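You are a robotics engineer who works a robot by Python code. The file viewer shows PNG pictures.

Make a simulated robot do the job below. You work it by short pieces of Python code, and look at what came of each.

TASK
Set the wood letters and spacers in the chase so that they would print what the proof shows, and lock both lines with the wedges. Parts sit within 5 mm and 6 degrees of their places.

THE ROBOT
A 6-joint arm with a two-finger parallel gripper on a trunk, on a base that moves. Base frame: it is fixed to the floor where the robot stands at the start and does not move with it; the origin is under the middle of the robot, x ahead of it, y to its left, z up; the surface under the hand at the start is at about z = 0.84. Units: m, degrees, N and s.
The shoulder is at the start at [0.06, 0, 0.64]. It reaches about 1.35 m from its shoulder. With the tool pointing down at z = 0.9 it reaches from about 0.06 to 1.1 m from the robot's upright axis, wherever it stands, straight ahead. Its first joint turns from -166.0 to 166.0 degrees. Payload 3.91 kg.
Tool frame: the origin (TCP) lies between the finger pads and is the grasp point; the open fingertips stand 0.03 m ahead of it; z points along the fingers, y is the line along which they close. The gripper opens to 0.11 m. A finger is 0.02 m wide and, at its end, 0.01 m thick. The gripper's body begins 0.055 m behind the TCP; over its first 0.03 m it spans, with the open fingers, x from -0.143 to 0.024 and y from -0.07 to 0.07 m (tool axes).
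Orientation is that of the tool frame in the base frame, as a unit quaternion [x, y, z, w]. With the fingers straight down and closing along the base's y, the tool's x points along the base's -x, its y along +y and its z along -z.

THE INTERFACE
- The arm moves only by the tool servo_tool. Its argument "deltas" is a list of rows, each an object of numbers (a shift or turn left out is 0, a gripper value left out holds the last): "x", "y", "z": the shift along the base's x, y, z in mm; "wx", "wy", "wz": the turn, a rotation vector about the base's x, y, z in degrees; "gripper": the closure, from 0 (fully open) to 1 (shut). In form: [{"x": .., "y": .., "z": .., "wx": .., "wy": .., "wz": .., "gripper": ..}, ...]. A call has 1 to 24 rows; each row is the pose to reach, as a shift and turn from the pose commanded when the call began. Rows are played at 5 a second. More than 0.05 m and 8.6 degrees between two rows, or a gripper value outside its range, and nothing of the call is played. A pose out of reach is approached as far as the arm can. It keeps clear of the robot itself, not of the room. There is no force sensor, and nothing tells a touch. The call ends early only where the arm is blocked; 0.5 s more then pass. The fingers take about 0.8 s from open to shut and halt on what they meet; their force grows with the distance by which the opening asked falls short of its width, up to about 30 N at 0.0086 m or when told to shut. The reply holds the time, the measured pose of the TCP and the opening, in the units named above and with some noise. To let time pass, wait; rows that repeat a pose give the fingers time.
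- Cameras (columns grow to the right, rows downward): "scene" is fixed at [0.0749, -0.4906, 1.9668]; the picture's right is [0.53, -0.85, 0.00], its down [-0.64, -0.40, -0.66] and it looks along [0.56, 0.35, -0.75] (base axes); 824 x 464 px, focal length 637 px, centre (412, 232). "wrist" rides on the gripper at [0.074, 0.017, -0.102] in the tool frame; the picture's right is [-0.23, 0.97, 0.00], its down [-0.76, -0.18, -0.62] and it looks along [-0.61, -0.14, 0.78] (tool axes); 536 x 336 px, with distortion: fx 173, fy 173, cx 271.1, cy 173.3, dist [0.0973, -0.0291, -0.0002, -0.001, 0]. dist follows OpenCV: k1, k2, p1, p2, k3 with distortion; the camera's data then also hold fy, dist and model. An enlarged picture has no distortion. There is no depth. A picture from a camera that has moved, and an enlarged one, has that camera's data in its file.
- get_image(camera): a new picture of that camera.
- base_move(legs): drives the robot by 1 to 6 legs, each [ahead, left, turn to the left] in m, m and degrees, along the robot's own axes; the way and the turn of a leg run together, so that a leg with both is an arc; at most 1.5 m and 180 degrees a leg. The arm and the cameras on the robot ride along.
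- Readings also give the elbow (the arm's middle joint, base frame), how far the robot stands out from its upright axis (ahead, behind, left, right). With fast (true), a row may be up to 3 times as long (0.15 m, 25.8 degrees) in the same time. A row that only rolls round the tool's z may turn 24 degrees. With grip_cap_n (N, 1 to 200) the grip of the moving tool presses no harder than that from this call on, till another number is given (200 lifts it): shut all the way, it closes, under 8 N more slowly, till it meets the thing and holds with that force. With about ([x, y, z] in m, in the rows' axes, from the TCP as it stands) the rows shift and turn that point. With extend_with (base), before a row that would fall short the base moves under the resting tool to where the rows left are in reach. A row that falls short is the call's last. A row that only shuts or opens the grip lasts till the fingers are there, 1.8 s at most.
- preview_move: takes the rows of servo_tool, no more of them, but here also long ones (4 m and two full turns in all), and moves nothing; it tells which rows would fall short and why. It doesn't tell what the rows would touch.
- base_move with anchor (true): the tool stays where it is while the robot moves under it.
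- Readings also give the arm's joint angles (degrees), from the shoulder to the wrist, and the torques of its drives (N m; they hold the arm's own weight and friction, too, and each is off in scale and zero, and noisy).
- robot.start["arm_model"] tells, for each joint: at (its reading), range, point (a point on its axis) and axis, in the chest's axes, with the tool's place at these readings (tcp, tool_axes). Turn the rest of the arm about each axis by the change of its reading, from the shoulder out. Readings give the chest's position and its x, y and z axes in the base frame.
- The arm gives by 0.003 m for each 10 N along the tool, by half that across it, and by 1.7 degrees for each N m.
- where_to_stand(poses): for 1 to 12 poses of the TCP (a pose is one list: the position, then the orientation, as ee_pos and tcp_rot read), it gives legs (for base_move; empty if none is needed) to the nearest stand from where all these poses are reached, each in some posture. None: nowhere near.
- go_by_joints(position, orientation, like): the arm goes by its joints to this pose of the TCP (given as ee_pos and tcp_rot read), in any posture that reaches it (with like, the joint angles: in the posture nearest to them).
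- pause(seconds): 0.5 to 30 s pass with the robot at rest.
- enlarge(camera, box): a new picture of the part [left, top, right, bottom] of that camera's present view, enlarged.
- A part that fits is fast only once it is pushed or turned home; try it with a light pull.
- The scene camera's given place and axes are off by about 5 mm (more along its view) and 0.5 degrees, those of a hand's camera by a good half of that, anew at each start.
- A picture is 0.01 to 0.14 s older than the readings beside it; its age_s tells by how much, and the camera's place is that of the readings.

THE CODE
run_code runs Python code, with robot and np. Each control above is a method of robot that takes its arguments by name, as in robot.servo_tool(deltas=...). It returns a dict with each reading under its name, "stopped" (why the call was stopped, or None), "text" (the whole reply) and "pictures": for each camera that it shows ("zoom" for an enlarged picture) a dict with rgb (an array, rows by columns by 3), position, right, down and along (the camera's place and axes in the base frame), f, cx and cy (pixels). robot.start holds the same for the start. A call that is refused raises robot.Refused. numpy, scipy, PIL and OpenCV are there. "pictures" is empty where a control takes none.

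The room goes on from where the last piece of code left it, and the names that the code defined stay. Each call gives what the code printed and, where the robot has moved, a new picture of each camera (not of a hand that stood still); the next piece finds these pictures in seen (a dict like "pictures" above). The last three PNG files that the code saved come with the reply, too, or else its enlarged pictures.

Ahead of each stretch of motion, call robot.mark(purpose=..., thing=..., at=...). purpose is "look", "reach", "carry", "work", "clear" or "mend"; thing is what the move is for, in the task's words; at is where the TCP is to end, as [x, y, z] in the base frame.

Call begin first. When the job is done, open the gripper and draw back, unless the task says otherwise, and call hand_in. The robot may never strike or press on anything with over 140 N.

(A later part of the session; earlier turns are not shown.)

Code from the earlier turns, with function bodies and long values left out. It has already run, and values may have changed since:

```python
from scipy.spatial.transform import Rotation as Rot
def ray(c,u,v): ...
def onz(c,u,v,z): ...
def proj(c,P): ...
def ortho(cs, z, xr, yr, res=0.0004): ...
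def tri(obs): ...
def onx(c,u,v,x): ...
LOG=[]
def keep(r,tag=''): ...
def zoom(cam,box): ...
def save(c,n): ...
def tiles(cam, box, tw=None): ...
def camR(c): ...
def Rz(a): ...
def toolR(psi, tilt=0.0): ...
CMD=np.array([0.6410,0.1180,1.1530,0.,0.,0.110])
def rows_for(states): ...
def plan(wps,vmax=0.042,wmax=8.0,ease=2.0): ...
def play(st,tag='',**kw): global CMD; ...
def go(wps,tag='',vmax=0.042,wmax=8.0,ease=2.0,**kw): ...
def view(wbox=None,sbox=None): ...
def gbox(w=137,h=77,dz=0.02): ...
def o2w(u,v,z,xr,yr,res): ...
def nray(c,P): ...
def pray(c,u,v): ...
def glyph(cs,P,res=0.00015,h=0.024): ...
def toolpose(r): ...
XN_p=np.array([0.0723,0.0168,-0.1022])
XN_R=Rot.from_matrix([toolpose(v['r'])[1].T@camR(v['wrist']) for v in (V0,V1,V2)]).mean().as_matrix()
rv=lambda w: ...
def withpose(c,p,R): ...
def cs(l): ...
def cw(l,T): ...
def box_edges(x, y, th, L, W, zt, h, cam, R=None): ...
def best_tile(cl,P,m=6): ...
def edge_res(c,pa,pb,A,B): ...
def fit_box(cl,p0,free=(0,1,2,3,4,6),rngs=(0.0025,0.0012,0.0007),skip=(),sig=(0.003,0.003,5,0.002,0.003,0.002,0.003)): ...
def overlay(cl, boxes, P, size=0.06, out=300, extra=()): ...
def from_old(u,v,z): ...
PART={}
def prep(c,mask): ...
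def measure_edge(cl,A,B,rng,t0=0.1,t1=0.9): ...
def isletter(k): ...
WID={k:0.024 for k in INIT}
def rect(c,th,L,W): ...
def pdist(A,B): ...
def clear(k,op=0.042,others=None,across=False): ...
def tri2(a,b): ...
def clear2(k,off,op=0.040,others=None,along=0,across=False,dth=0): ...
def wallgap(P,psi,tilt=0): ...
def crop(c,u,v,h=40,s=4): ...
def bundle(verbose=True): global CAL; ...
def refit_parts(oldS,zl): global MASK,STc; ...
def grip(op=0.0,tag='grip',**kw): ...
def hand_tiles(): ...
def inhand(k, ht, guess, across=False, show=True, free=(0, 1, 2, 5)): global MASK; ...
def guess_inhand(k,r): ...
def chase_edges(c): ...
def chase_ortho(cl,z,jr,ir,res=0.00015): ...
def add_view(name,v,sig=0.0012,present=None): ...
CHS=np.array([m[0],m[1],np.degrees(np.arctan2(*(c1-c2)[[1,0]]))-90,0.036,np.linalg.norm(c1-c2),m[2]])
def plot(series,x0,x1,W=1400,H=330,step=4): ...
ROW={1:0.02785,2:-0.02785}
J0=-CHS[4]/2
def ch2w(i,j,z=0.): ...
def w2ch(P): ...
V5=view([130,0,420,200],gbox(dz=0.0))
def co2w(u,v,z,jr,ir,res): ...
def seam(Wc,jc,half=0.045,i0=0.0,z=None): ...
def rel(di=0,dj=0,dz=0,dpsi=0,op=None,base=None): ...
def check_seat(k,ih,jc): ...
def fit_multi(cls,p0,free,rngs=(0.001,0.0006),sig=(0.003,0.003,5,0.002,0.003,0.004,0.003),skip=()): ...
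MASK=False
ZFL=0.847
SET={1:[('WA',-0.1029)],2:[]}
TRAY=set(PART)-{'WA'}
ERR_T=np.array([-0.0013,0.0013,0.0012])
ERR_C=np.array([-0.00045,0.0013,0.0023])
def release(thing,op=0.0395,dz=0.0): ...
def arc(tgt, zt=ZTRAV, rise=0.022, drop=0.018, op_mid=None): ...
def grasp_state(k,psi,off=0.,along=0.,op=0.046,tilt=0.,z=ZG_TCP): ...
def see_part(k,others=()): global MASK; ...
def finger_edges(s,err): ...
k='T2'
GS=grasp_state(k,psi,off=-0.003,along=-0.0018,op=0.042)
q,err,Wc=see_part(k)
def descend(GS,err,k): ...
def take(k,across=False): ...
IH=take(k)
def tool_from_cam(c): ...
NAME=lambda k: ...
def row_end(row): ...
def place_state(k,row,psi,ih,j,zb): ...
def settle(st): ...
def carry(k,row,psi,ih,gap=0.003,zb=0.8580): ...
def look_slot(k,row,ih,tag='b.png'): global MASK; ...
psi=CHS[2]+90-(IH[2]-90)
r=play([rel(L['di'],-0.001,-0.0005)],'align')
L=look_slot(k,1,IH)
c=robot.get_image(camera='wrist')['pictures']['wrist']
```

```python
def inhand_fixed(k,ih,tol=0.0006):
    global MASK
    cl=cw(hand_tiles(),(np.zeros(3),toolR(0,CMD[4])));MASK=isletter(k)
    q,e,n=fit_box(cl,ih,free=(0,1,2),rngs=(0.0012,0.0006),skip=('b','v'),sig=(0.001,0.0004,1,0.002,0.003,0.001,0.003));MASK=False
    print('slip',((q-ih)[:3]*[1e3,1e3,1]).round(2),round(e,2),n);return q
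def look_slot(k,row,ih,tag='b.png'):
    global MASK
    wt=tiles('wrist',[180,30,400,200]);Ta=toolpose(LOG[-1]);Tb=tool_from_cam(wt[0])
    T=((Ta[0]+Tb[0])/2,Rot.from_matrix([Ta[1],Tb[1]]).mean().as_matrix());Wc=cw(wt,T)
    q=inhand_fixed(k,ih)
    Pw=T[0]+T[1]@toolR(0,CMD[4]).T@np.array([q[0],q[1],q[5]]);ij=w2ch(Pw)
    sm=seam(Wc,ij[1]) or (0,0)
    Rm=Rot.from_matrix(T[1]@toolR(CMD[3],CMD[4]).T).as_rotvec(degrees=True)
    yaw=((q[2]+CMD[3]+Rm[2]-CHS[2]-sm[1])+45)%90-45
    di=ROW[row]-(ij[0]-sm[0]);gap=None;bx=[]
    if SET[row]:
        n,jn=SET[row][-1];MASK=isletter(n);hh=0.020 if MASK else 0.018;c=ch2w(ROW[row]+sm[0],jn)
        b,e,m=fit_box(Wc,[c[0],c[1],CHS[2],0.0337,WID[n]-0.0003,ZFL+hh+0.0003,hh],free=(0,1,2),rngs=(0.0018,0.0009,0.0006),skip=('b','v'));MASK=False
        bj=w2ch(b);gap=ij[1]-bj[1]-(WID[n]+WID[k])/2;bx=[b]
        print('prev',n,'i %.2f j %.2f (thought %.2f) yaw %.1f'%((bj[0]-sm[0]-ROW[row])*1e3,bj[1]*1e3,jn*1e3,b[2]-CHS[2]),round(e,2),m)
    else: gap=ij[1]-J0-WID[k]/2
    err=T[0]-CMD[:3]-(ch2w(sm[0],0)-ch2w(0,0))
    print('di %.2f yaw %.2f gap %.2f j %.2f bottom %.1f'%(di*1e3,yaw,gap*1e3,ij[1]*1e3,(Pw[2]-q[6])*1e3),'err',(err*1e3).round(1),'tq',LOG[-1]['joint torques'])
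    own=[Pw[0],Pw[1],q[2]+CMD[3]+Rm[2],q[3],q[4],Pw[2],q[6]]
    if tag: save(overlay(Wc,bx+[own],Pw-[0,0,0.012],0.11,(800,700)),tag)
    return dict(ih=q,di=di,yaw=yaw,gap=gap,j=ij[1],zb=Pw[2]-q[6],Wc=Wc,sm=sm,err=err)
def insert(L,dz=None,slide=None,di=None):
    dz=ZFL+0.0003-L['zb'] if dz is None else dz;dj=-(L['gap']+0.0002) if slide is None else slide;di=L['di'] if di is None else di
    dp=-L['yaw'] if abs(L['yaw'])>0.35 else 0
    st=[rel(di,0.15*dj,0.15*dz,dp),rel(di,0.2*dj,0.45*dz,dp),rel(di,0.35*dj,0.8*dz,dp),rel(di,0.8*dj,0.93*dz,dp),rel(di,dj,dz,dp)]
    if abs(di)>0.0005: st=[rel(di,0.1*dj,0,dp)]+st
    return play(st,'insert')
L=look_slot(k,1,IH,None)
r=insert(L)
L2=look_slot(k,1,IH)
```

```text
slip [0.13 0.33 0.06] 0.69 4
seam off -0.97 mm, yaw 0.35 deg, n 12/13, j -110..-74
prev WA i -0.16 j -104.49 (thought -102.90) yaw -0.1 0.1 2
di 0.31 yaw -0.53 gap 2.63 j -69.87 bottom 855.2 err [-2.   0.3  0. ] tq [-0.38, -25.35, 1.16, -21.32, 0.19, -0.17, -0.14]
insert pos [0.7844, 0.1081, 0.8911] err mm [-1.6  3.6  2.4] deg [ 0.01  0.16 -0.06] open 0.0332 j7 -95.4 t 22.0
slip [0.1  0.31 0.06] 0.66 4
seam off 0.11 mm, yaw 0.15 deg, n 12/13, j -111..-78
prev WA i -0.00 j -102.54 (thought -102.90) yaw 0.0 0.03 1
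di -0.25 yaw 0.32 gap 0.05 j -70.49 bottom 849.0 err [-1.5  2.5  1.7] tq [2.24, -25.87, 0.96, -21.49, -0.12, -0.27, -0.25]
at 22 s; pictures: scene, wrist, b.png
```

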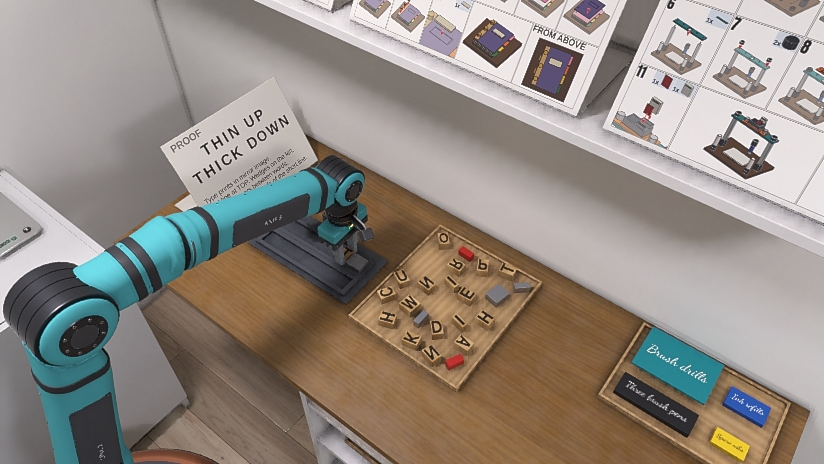

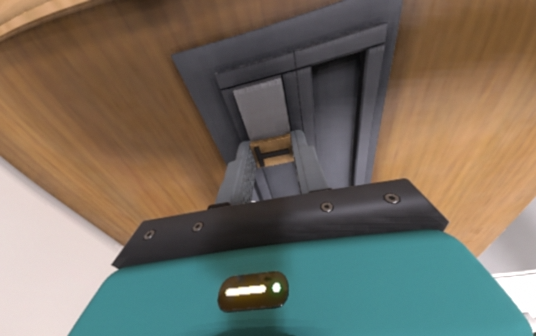

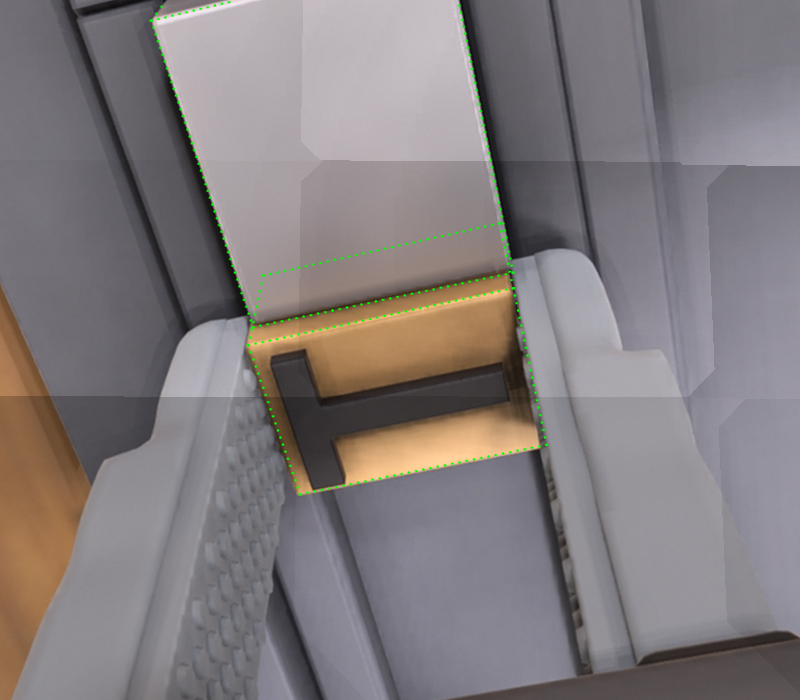

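```python
ERR_C=np.array([-0.0015,0.0012,0.0015]);ERR_T=np.array([-0.0012,0.0013,0.0015])
def finish(k,row,j,dz=0.,op=0.0395):
    robot.mark(purpose='clear',thing=NAME(k),at=[float(x) for x in CMD[:3]])
    s=CMD.copy();s[2]+=dz;o=s.copy();o[5]=op
    play([s,o] if abs(dz)>0.0004 else [o],'release '+k);SET[row].append((k,j))
def reach(k,psi,hover=False,**kw):
    GS=grasp_state(k,psi,**kw);robot.mark(purpose='reach',thing=NAME(k),at=[float(x) for x in GS[:3]+ERR_T])
    h=GS.copy();h[2]+=0.017
    if hover: r=play(settle(plan(arc(h))),'hover '+k)
    else:
        st=plan(arc(h)+[GS]);m=GS.copy();m[2]+=0.006
        st=np.vstack([plan(arc(h)),[m,GS]]);r=play(st,'down '+k)
    return GS
finish('T2',1,row_end(1)+0.012,dz=-0.0015)
k='H2';GS=reach(k,PART[k][2]-90)
IH=take(k)
```

```text
release T2 pos [0.7854, 0.1067, 0.8871] err mm [-0.6  2.2 -0.1] deg [-0.24  0.09 -0.06] open 0.0393 j7 -95.3 t 23.2
down H2 pos [0.6897, -0.0642, 0.8859] err mm [-0.6  2.3 -0.4] deg [0.21 0.14 0.01] open 0.0455 j7 -41.3 t 26.3
grip H2 pos [0.6894, -0.0634, 0.8866] err mm [-0.9  3.1  0.3] deg [-0.11 -0.01 -0.1 ] open 0.0335 j7 -41.2 t 27.1
in hand H2 [ -0.66   0.13 -19.21] yaw 89.71 0.7 7
guess [ -0.7   0.   90.  -19.2] tq [-0.06, -23.02, 1.08, -20.84, 0.12, -0.34, -0.14]
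at 27 s; pictures: scene, wrist, b.png
```

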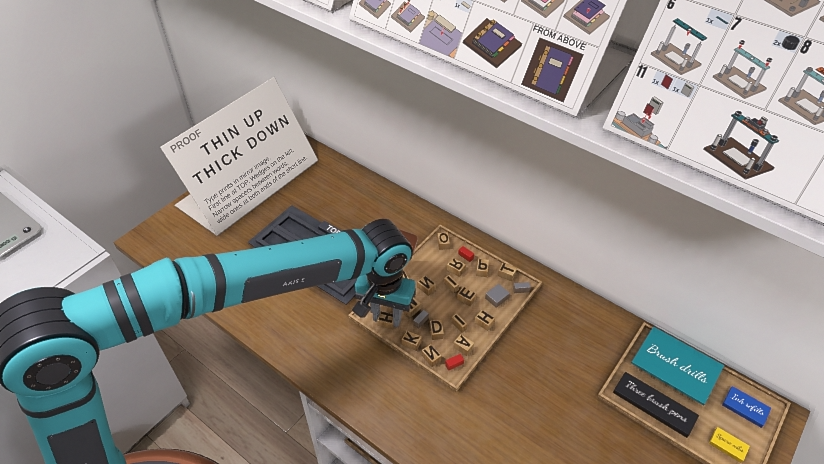

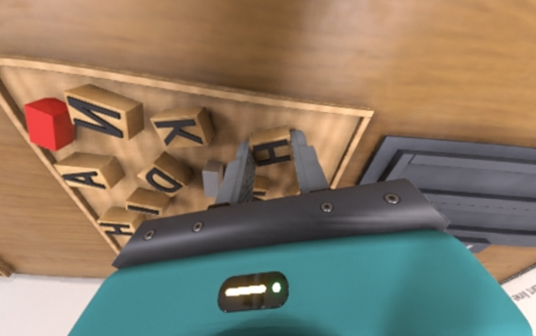

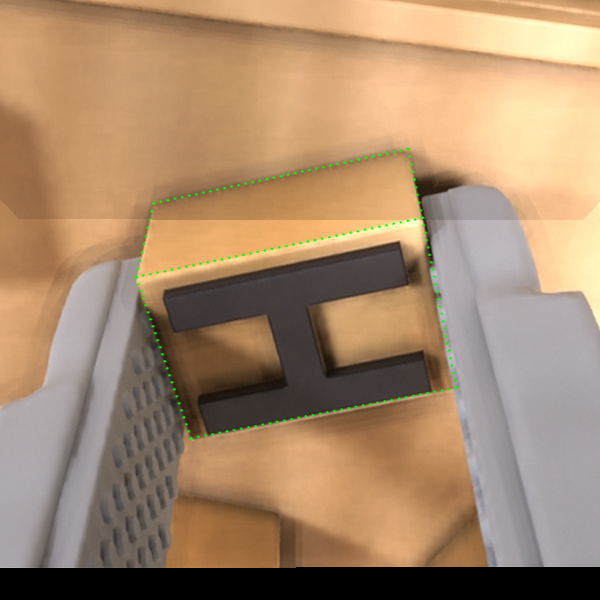

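```python
ZG_TCP=0.8882
def grasp_state(k,psi,off=0.,along=0.,op=0.046,tilt=0.,z=None):
    z=z or ZG_TCP;p=PART[k];a=np.radians(p[2]);u=np.array([np.cos(a),np.sin(a)]);v=np.array([-u[1],u[0]])
    xy=p[:2]+off*v+along*u
    tip=np.array([xy[0],xy[1],z-0.03]);P=tip-toolR(psi,tilt)@[0,0,0.03]
    return np.r_[P-ERR_T,psi,tilt,op]
ERR_T=np.array([-0.0011,0.0016,0.0011]);ERR_C=np.array([-0.0015,0.0012,0.0012])
psi=CHS[2]+90-(IH[2]-90)
r=carry(k,1,psi,IH)
L=look_slot(k,1,IH)
```

```text
over slot H2 pos [0.7875, 0.1357, 0.8983] err mm [-0.2  0.9  2.3] deg [-0.24  0.09 -0.02] open 0.0331 j7 -92.8 t 30.6
slip [0.33 0.43 0.12] 1.25 4
seam off 0.53 mm, yaw 0.10 deg, n 14/15, j -85..-46
prev T2 i 0.24 j -71.54 (thought -70.90) yaw -0.0 0.14 3
di -0.77 yaw -0.06 gap 2.71 j -44.83 bottom 858.5 err [-0.4 -0.1  1.7] tq [0.25, -25.87, 0.86, -21.15, 0.19, -0.09, -0.14]
at 31 s; pictures: scene, wrist, b.png
```

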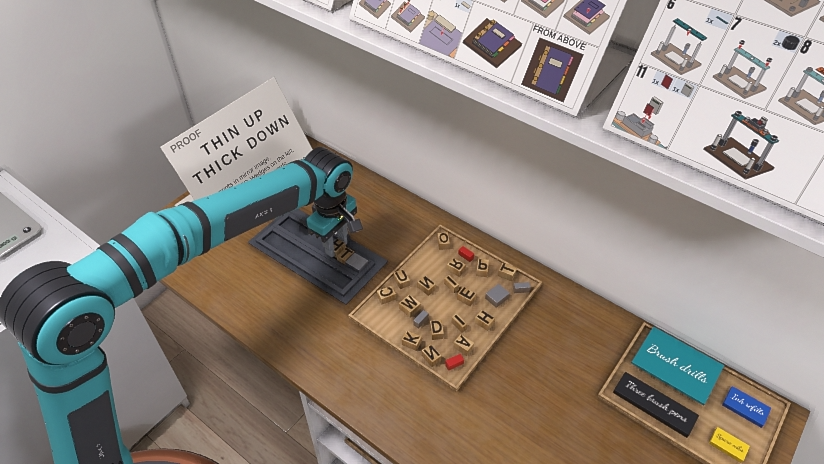

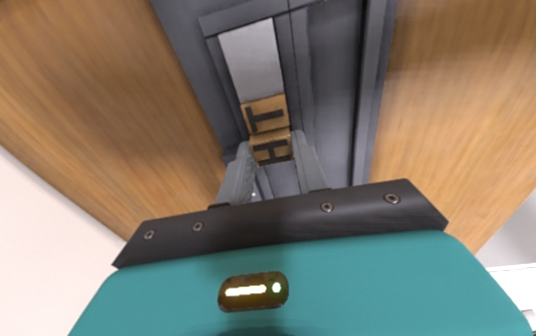

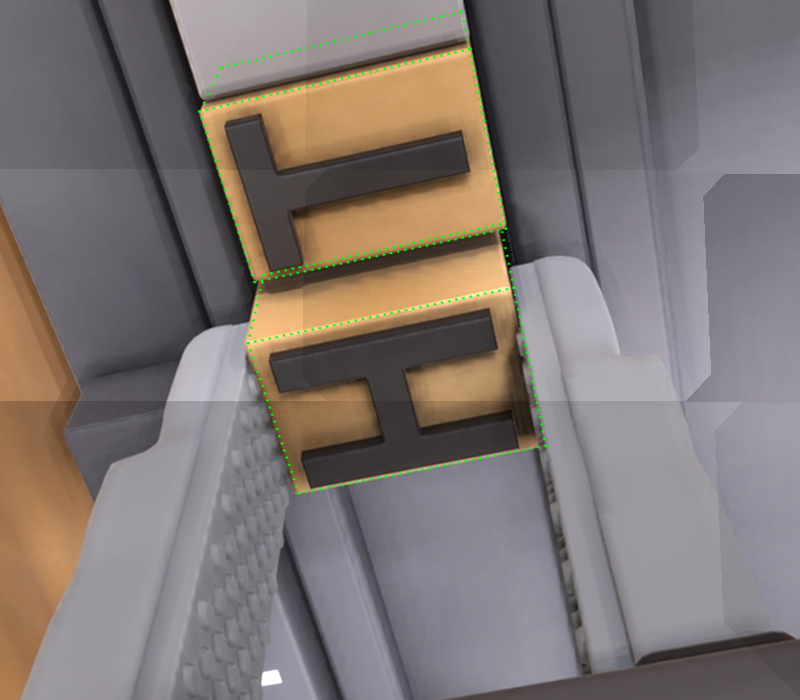

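```python
def inhand_fixed(k,ih,tol=0.0008):
    global MASK
    cl=cw(hand_tiles(),(np.zeros(3),toolR(0,CMD[4])));MASK=isletter(k)
    q,e,n=fit_box(cl,ih,free=(0,1,2),rngs=(0.0012,0.0006),skip=('b','v'),sig=(0.001,0.0004,1,0.002,0.003,0.001,0.003));MASK=False
    print('slip',((q-ih)[:3]*[1e3,1e3,1]).round(2),round(e,2),n)
    return ih if abs(q-ih)[:2].max()<tol else q
L=look_slot(k,1,IH,None)
r=insert(L,slide=-(L['gap']-0.0003))
L2=look_slot(k,1,IH)
```

```text
slip [0.33 0.49 0.11] 1.21 4
seam off 0.54 mm, yaw 0.08 deg, n 14/15, j -86..-47
prev T2 i 0.24 j -71.54 (thought -70.90) yaw -0.0 0.14 3
di -1.19 yaw -0.17 gap 2.38 j -45.16 bottom 858.5 err [-0.4 -0.1  1.7] tq [0.25, -25.87, 0.86, -21.15, 0.19, -0.09, -0.14]
insert pos [0.7862, 0.1326, 0.8863] err mm [-0.1 -0.3  1.5] deg [-0.16  0.01 -0.02] open 0.0331 j7 -93.0 t 32.0
slip [0.2  0.51 0.14] 0.56 4
seam off 0.96 mm, yaw 0.11 deg, n 12/13, j -88..-55
prev T2 i 0.02 j -69.39 (thought -70.90) yaw 0.1 0.51 3
di -0.10 yaw -0.20 gap -2.44 j -47.83 bottom 846.8 err [-0.4 -0.7  1.2] tq [0.82, -25.71, 0.74, -20.31, 0.16, -0.11, -0.21]
at 32 s; pictures: scene, wrist, b.png
```

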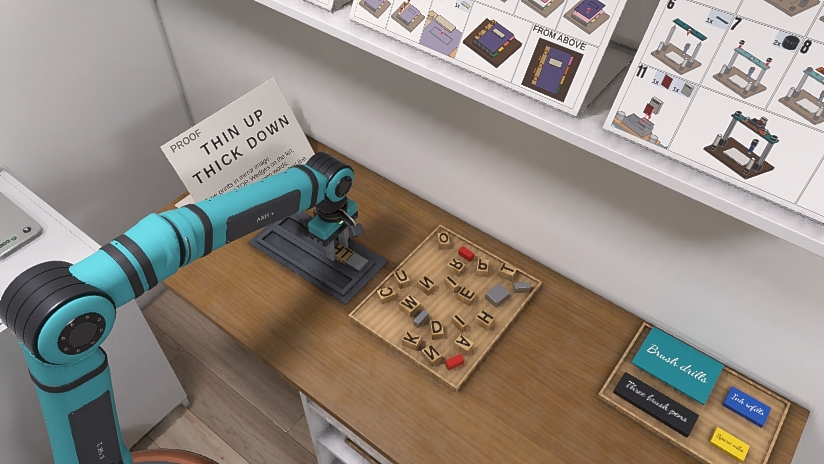

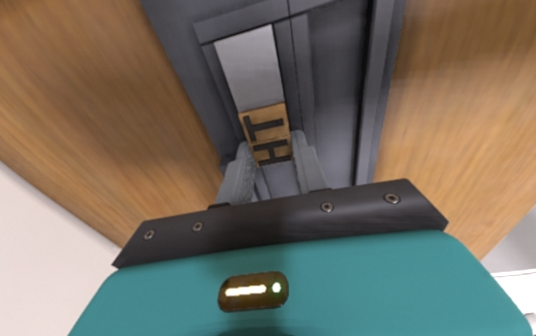

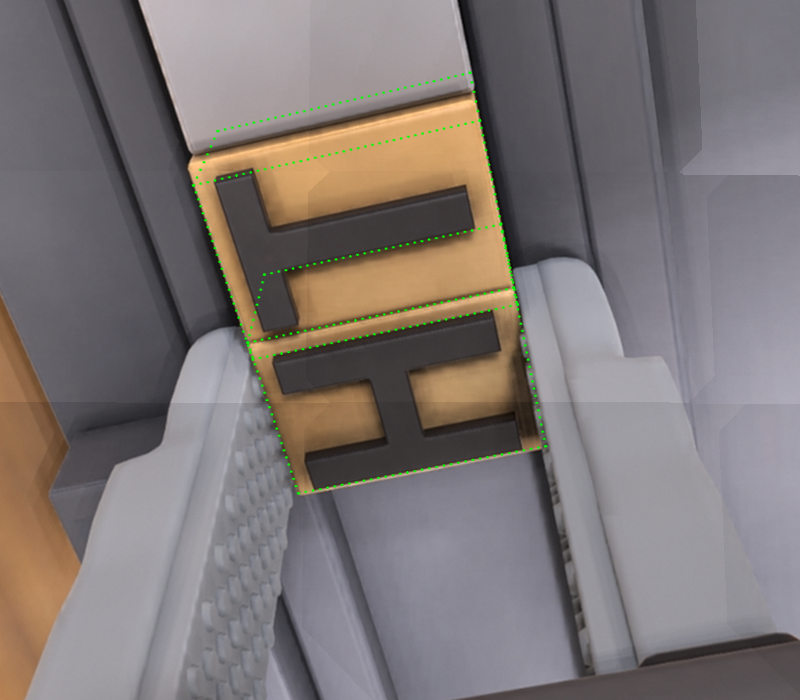

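```python
SET[1]=[('WA',-0.1034),('T2',-0.0714)]
finish('H2',1,-0.0474,op=0.0387)
k='I2';print(clear2(k,0,0.045,TRAY));GS=reach(k,PART[k][2]-90,op=0.045)
IH=take(k)
```

```text
release H2 pos [0.7858, 0.1326, 0.8864] err mm [-0.5 -0.3  1.6] deg [-0.16  0.17 -0.02] open 0.0393 j7 -93.0 t 32.7
[(18.0, 'D'), (8.8, 'A')]
down I2 pos [0.7613, -0.1964, 0.8896] err mm [-0.9  1.6  2.5] deg [ 0.    0.   -0.08] open 0.0455 j7 -13.6 t 37.5
grip I2 pos [0.7611, -0.1963, 0.8897] err mm [-1.1  1.7  2.6] deg [ 0.25  0.07 -0.08] open 0.0329 j7 -13.6 t 38.6
in hand I2 [ -0.97   0.31 -19.69] yaw 90.36 1.44 7
guess [  0.    0.   90.  -22.3] tq [0.13, -33.16, 0.91, -20.99, 0.11, -0.21, -0.11]
at 39 s; pictures: scene, wrist, b.png
```

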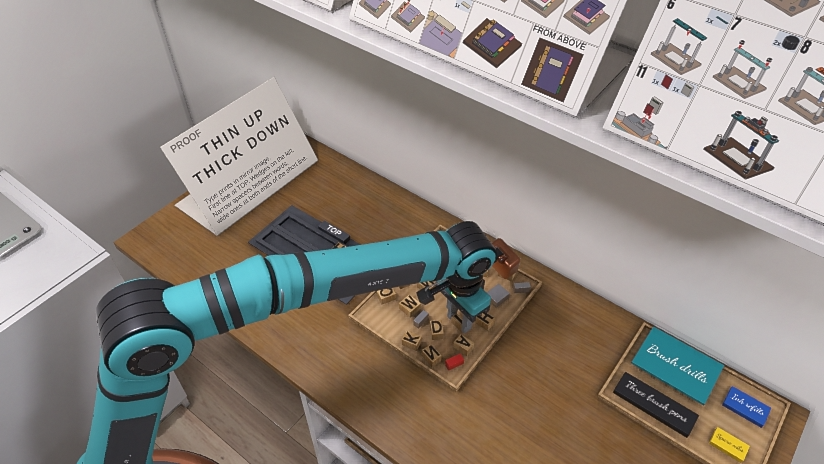

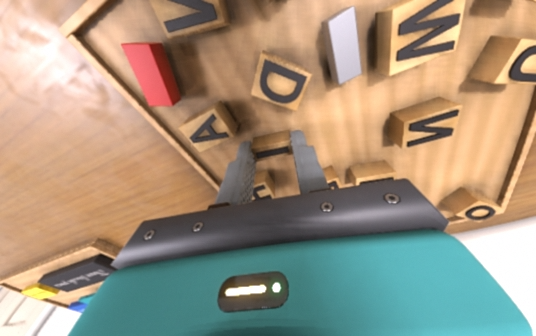

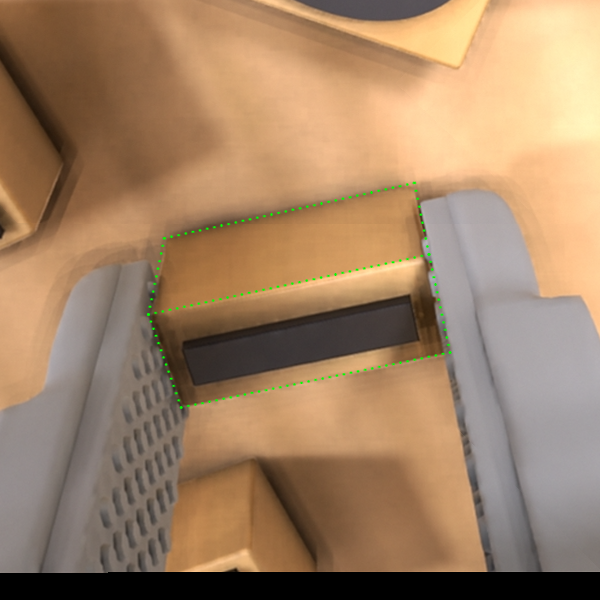

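```python
def inhand2(k,across=False):
    global MASK
    ht=hand_tiles();ps=[np.array(l['ee_pos']) for l in LOG[-2:]]+[tool_from_cam(ht[0])[0]]
    p=np.mean(ps,0);b=PART[k];d=Rz(-CMD[3])@(np.array([b[0],b[1],b[5]])-p);yaw=(b[2]-CMD[3])%180
    if across: yaw=(yaw+90)%180-90
    cl=cw(ht,(np.zeros(3),toolR(0,CMD[4])));MASK=isletter(k)
    p0=np.array([d[0],0.0001,yaw,0.0337,WID[k]-0.0003,d[2],b[6]])
    E=box_edges(*p0,cl[0]['position']);sk=[n for A,B,n in E if min(A[1],B[1])>0.004 and abs(A[0]-B[0])>0.004]
    if k[0]=='Q': sk+=['b','v']
    q,e,n=fit_box(cl,p0,free=(0,2),rngs=(0.002,0.001),skip=tuple(sk),sig=(0.003,0.0001,2,0.002,0.003,0.0003,0.003))
    q,e,n=fit_box(cl,q,free=(0,2,5),rngs=(0.0007,0.0005),skip=tuple(sk),sig=(0.003,0.0001,1,0.002,0.003,0.0003,0.003));MASK=False
    print('in hand',k,(q[[0,1,5]]*1e3).round(2),'yaw',q[2].round(2),round(e,2),n,'guess',(d*1e3).round(1),round(yaw,1))
    save(overlay(cl,[q],[q[0],q[1],q[5]-0.008],0.075,500),'b.png');return q
def take(k,across=False):
    r=grip(0,'grip '+k);TRAY.discard(k);print('tq',r['joint torques']);return inhand2(k,across)
IH=inhand2(k)
psi=CHS[2]+90-(IH[2]-90)
r=carry(k,1,psi,IH,gap=0.0055)
L=look_slot(k,1,IH,'c.png')
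```

```text
in hand I2 [ -0.48   0.1  -20.59] yaw 90.4 1.54 6 guess [ -0.1  -0.2 -22.1] 90.0
over slot I2 pos [0.7873, 0.1563, 0.8978] err mm [-2.   0.7  0.4] deg [ 0.16 -0.01  0.01] open 0.0329 j7 -90.5 t 43.2
slip [ 0.08  0.58 -0.31] 0.51 4
seam off 0.59 mm, yaw 0.26 deg, n 13/13, j -65..-29
prev H2 i -0.28 j -47.84 (thought -47.40) yaw 0.0 0.03 2
di 0.72 yaw -0.26 gap 4.49 j -24.34 bottom 857.4 err [-2.4 -0.2  0.6] tq [0.54, -25.35, 0.83, -20.83, 0.22, -0.17, -0.2]
at 43 s; pictures: scene, wrist, b.png, c.png
```

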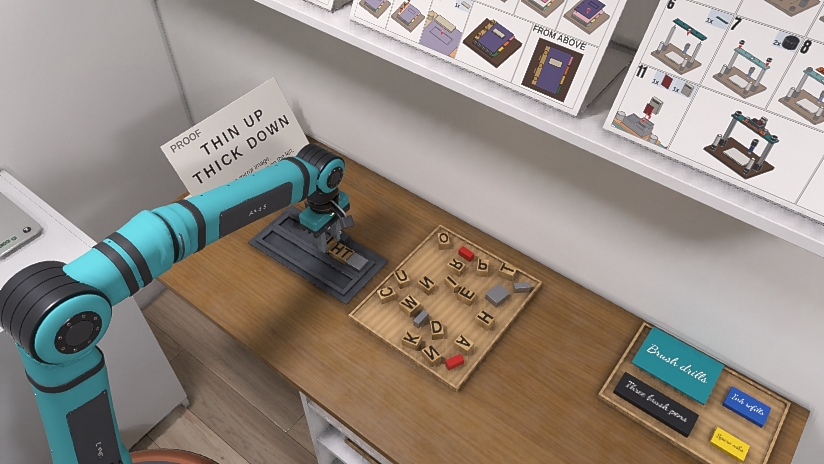

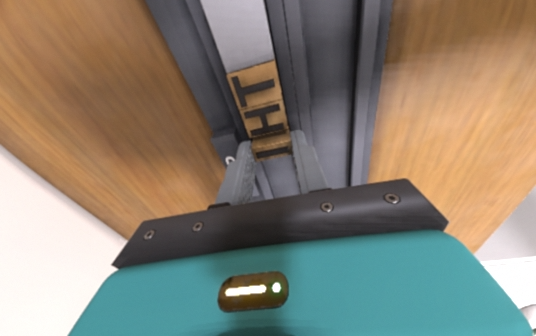

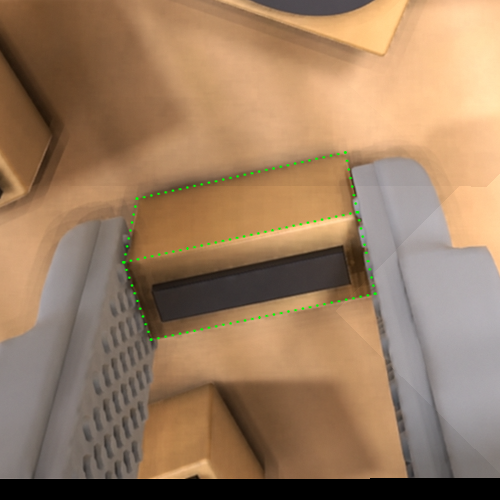

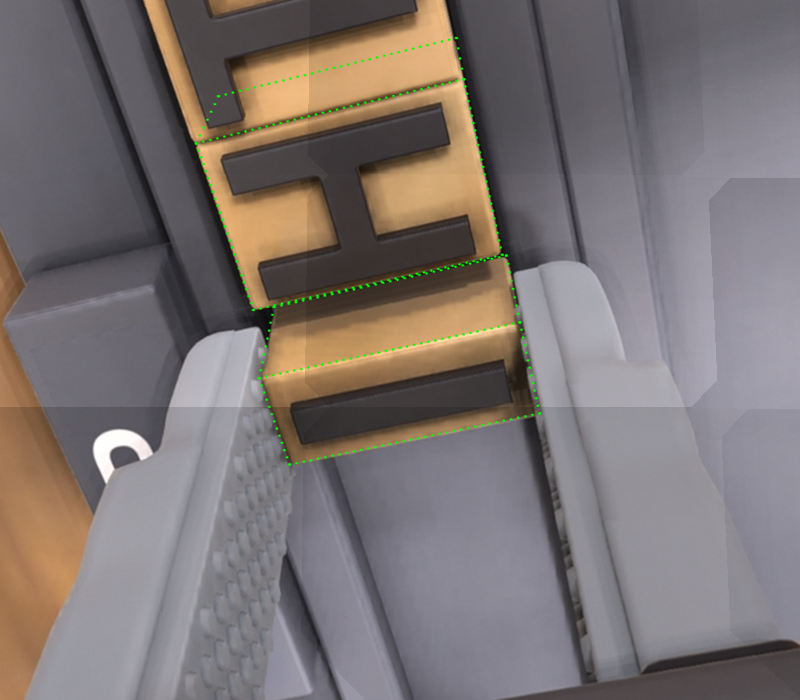

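```python
r=insert(L,slide=-0.001)
def seated(k,row,ih):
    wt=tiles('wrist',[180,30,400,200]);Ta=toolpose(LOG[-1]);Tb=tool_from_cam(wt[0])
    T=((Ta[0]+Tb[0])/2,Rot.from_matrix([Ta[1],Tb[1]]).mean().as_matrix());Wc=cw(wt,T)
    q=inhand_fixed(k,ih);Pw=T[0]+T[1]@toolR(0,CMD[4]).T@np.array([q[0],q[1],q[5]]);ij=w2ch(Pw);sm=seam(Wc,ij[1]) or (0,0)
    zb=Pw[2]-q[6];tq=LOG[-1]['joint torques']
    print('seated',k,'i %.2f j %.2f (packed %.2f) bottom %.1f'%((ij[0]-sm[0]-ROW[row])*1e3,ij[1]*1e3,(row_end(row)+WID[k]/2)*1e3,zb*1e3),'tq',tq)
    save(overlay(Wc,[],Pw-[0,0,0.012],0.11,(700,600)),'b.png');return dict(j=ij[1],zb=zb,tq=tq)
S_=seated(k,1,IH)
```

```text
insert pos [0.7882, 0.1547, 0.8893] err mm [-1.7  0.2  2.1] deg [ 0.16 -0.01  0.01] open 0.0329 j7 -90.7 t 44.5
slip [0.11 0.58 0.03] 0.65 4
seam off 1.05 mm, yaw 0.33 deg, n 13/13, j -67..-31
seated I2 i 0.45 j -26.12 (packed -28.40) bottom 848.3 tq [0.91, -25.9, 0.81, -21.37, 0.2, -0.6, -0.18]
at 45 s; pictures: scene, wrist, b.png
```

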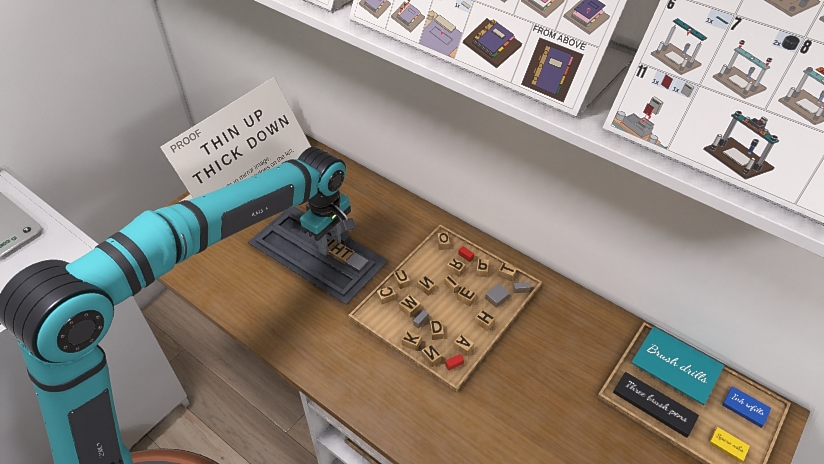

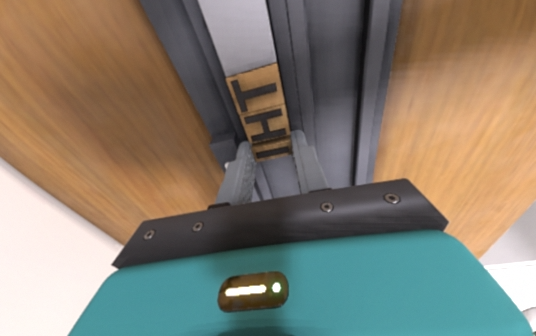

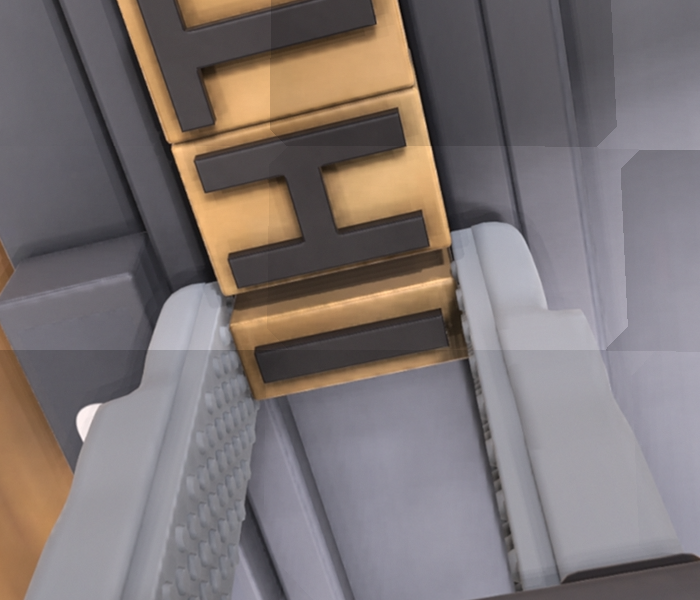

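```python
def finish(k,row,j,dz=0.,op=0.0387,di=0.):
    robot.mark(purpose='clear',thing=NAME(k),at=[float(x) for x in CMD[:3]])
    s=rel(di,0,dz);o=s.copy();o[5]=op
    play([s,o] if dz<-0.0012 else [o],'release '+k);SET[row].append((k,j))
finish('I2',1,-0.0256,dz=-0.0009,di=-0.0004,op=0.0385)
k='N1';print(clear2(k,0,0.045,TRAY));GS=reach(k,PART[k][2]-90,op=0.045)
IH=take(k)
```

```text
release I2 pos [0.7889, 0.155, 0.8882] err mm [-0.6  0.4  1.9] deg [0.25 0.07 0.01] open 0.0381 j7 -90.7 t 45.3
[(8.8, 'U'), (24.6, 'I1')]
down N1 pos [0.8086, -0.0904, 0.8873] err mm [-1.5  0.   0.2] deg [ 0.11 -0.01 -0.01] open 0.0455 j7 -11.6 t 49.5
grip N1 pos [0.8081, -0.0903, 0.8891] err mm [-2.   0.1  2. ] deg [ 0.13  0.1  -0.01] open 0.0332 j7 -11.6 t 50.6
tq [0.91, -30.61, 0.73, -20.82, 0.19, -0.4, -0.23]
in hand N1 [  0.36   0.1  -21.31] yaw 90.17 0.35 6 guess [  0.6   1.8 -21. ] 90.0
at 51 s; pictures: scene, wrist, b.png
```

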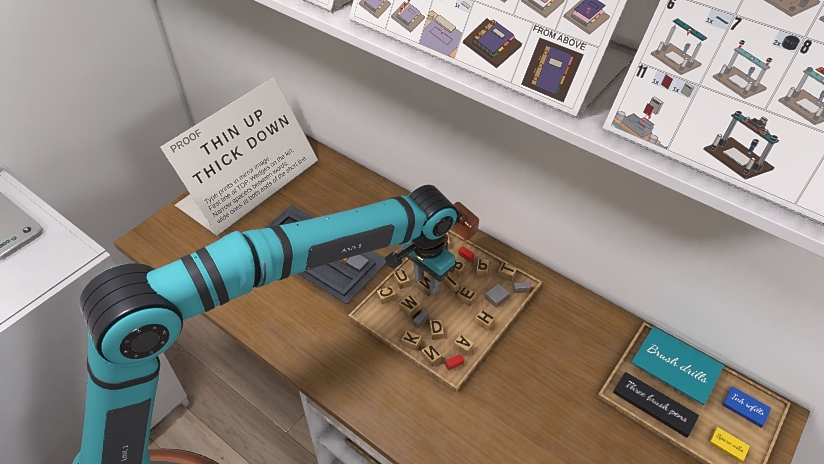

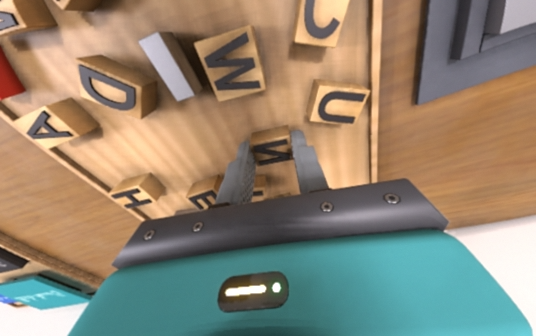

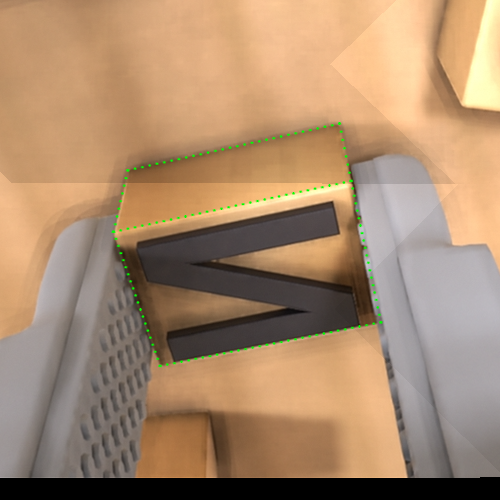

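```python
ERR_C=np.array([-0.0015,0.0002,0.0014]);ERR_T=np.array([-0.0012,0.0012,0.0013])
psi=CHS[2]+90-(IH[2]-90)
r=carry(k,1,psi,IH,gap=0.0035)
L=look_slot(k,1,IH,'c.png')
```

```text
over slot N1 pos [0.7882, 0.1747, 0.9006] err mm [-2.6 -0.8  2.7] deg [-0.01 -0.16 -0.21] open 0.0332 j7 -89.2 t 54.4
slip [0.04 0.48 0.07] 0.41 4
seam off 0.30 mm, yaw 0.12 deg, n 13/13, j -46..-10
prev I2 i -0.17 j -25.70 (thought -25.60) yaw -0.0 0.25 4
di 1.75 yaw -0.29 gap 1.62 j -5.07 bottom 858.9 err [-3.4 -1.6  2.3] tq [-0.19, -25.47, 0.79, -20.93, 0.18, -0.17, -0.17]
at 54 s; pictures: scene, wrist, c.png
```

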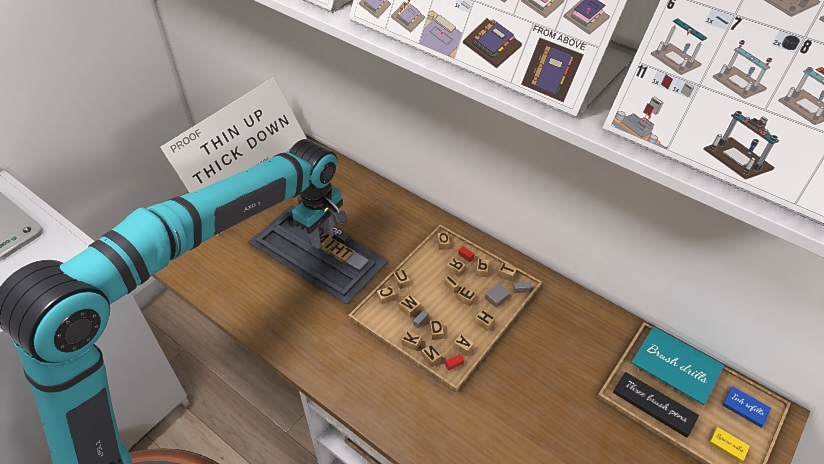

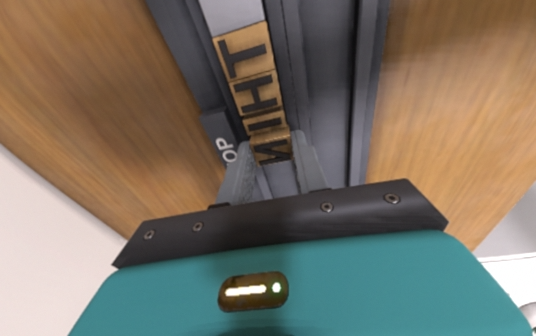

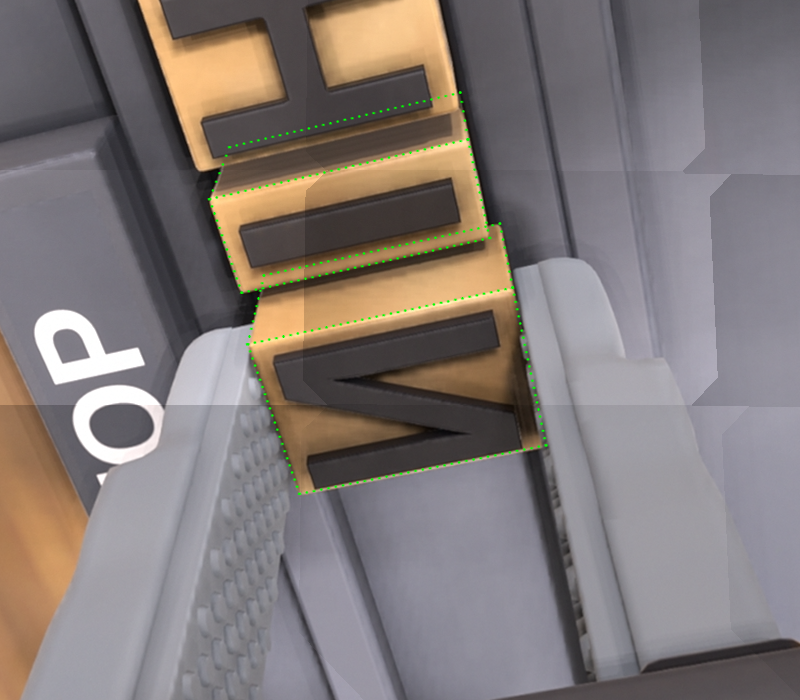

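```python
def insert(L,dz=None,slide=None,di=None,hold=0.0):
    dz=ZFL+0.0003-L['zb'] if dz is None else dz;dj=-(L['gap']+0.0002) if slide is None else slide;di=L['di'] if di is None else di
    dp=-L['yaw'] if abs(L['yaw'])>0.4 else 0
    pre=-np.clip(L['gap']-0.002-hold,-0.001,0.003)
    st=[rel(di,pre,0.15*dz,dp),rel(di,pre,0.45*dz,dp),rel(di,pre+0.1*(dj-pre),0.8*dz,dp)]
    n=max(2,int(np.ceil(abs(dj-pre)/0.004))+1)
    st+=[rel(di,pre+(dj-pre)*f,(0.93 if f<1 else 1)*dz,dp) for f in np.sin(np.linspace(0,np.pi/2,n+1)[1:])**1.3]
    st[-1]=rel(di,dj,dz,dp)
    if abs(di)>0.0005: st=[rel(di,pre,0,dp)]+st
    return play(st,'insert')
r=insert(L,slide=-0.0047,di=L['di']-0.0002)
S_=seated(k,1,IH)
```

```text
insert pos [0.791, 0.1719, 0.8891] err mm [-1.   1.2  2.8] deg [0.09 0.24 0.11] open 0.0332 j7 -89.5 t 55.9
slip [-0.07  0.44  0.08] 0.63 4
seam off 1.07 mm, yaw 0.35 deg, n 12/13, j -48..-15
seated N1 i 0.51 j -7.47 (packed -6.60) bottom 847.1 tq [1.8, -24.5, 1.0, -21.49, -0.09, -0.77, -0.05]
at 56 s; pictures: scene, wrist, b.png
```

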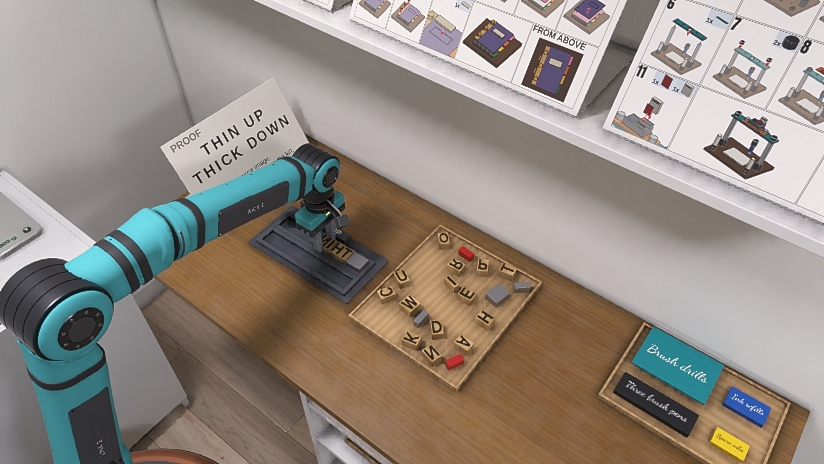

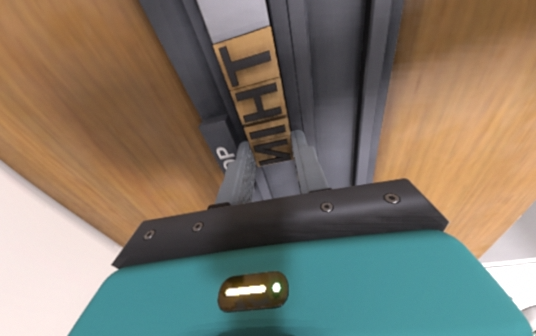

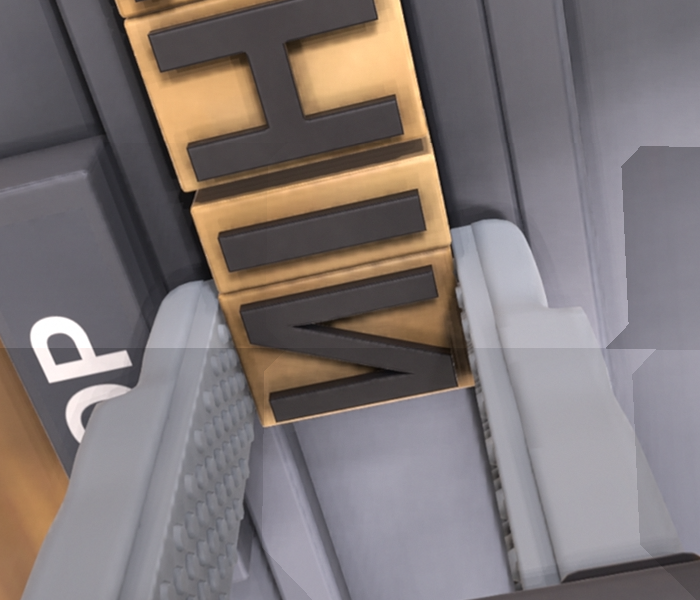

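```python
r=play([rel(-0.0004,-0.0024,0.0002)],'push')
S_=seated(k,1,IH)
```

```text
push pos [0.7906, 0.1695, 0.8879] err mm [-0.8  1.2  1.4] deg [ 0.16 -0.01 -0.05] open 0.0332 j7 -89.7 t 56.4
slip [-0.07  0.43  0.08] 0.58 4
seam off 1.27 mm, yaw 0.28 deg, n 12/13, j -50..-17
seated N1 i 0.32 j -9.73 (packed -6.60) bottom 846.1 tq [2.04, -25.65, 0.83, -20.04, -0.16, -0.24, -0.19]
at 56 s; pictures: scene, wrist, b.png
```

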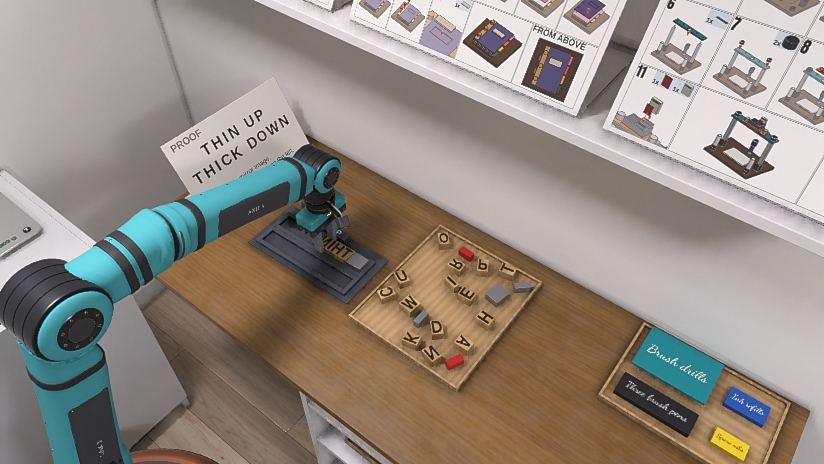

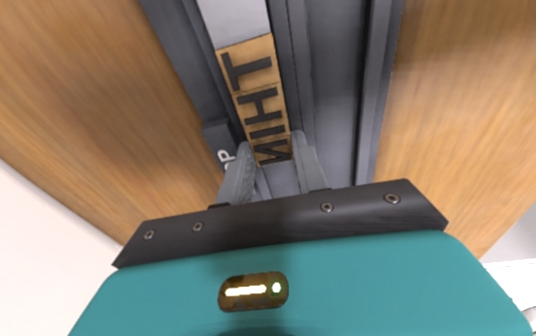

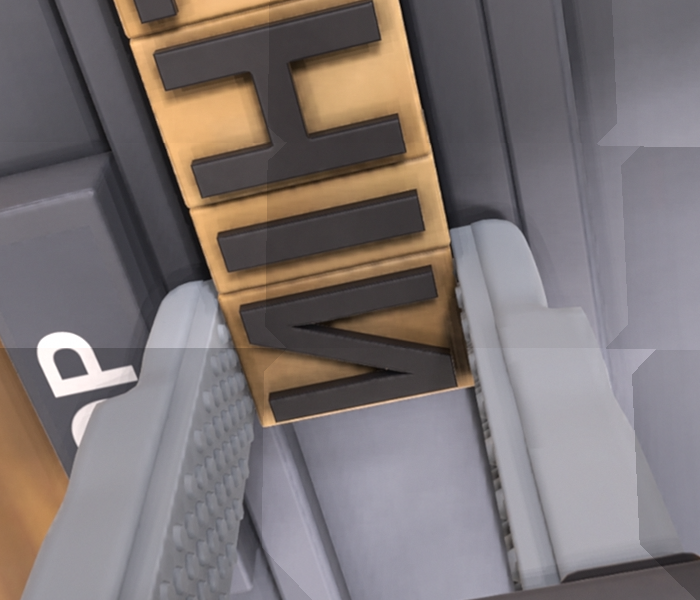

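```python
SET[1][-1]=('I2',-0.0286)
finish('N1',1,-0.0096,op=0.0385,di=-0.0002)
k='S1';print(clear2(k,0.004,0.045,TRAY));GS=reach(k,PART[k][2]+90,op=0.045,off=0.0042,z=0.8878)
IH=take(k)
```

```text
release N1 pos [0.7904, 0.1687, 0.8896] err mm [-0.8  0.4  3.1] deg [ 0.08  0.08 -0.05] open 0.0383 j7 -89.8 t 57.2
[(6.8, 'W'), (11.4, 'K')]
down S1 pos [0.7279, -0.1189, 0.8895] err mm [-2.1  1.5  3. ] deg [ 0.16 -0.01  0.01] open 0.045 j7 -111.5 t 61.0
grip S1 pos [0.7271, -0.1223, 0.8883] err mm [-2.9 -1.9  1.8] deg [0.25 0.06 0.01] open 0.0335 j7 -111.6 t 61.7
tq [0.66, -28.19, 0.72, -21.3, 0.25, 0.01, -0.24]
in hand S1 [ -2.85   0.1  -23.46] yaw 89.61 0.55 6 guess [ -1.5  -0.4 -23.2] 90.0
at 62 s; pictures: scene, wrist, b.png
```

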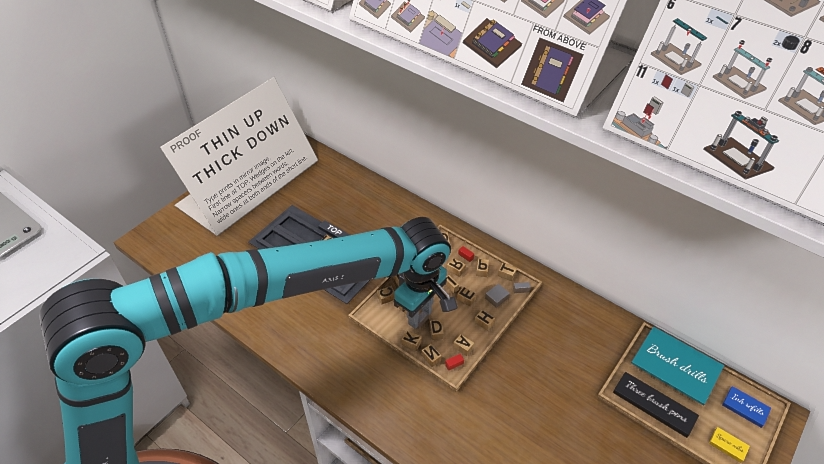

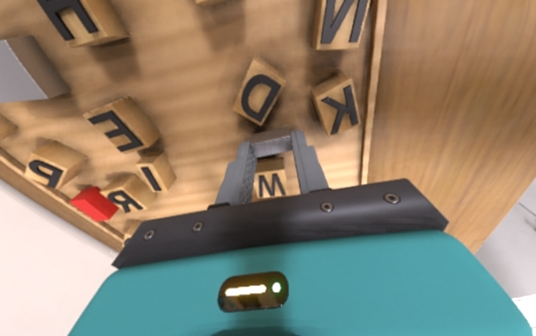

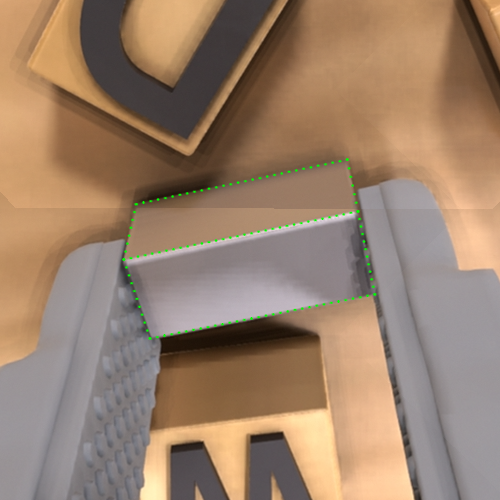

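```python
ERR_C=np.array([-0.002,-0.0003,0.0016]);ERR_T=np.array([-0.0015,0.0007,0.0015])
psi=CHS[2]+90-(IH[2]-90)
r=carry(k,1,psi,IH,gap=0.0035)
L=look_slot(k,1,IH,'c.png')
```

```text
over slot S1 pos [0.7911, 0.1959, 0.8995] err mm [-1.7  0.8  1.6] deg [-0.08 -0.08 -0.12] open 0.0333 j7 -87.7 t 65.1
slip [0.08 0.35 0.2 ] 0.54 4
seam off 1.34 mm, yaw 0.23 deg, n 14/14, j -28..11
prev N1 i -0.14 j -9.72 (thought -9.60) yaw 0.0 0.57 2
di 0.15 yaw -0.41 gap 3.53 j 12.81 bottom 857.7 err [-2.2 -0.3  1.3] tq [0.66, -25.78, 0.75, -21.08, 0.28, -0.22, -0.21]
at 65 s; pictures: scene, wrist, c.png
```

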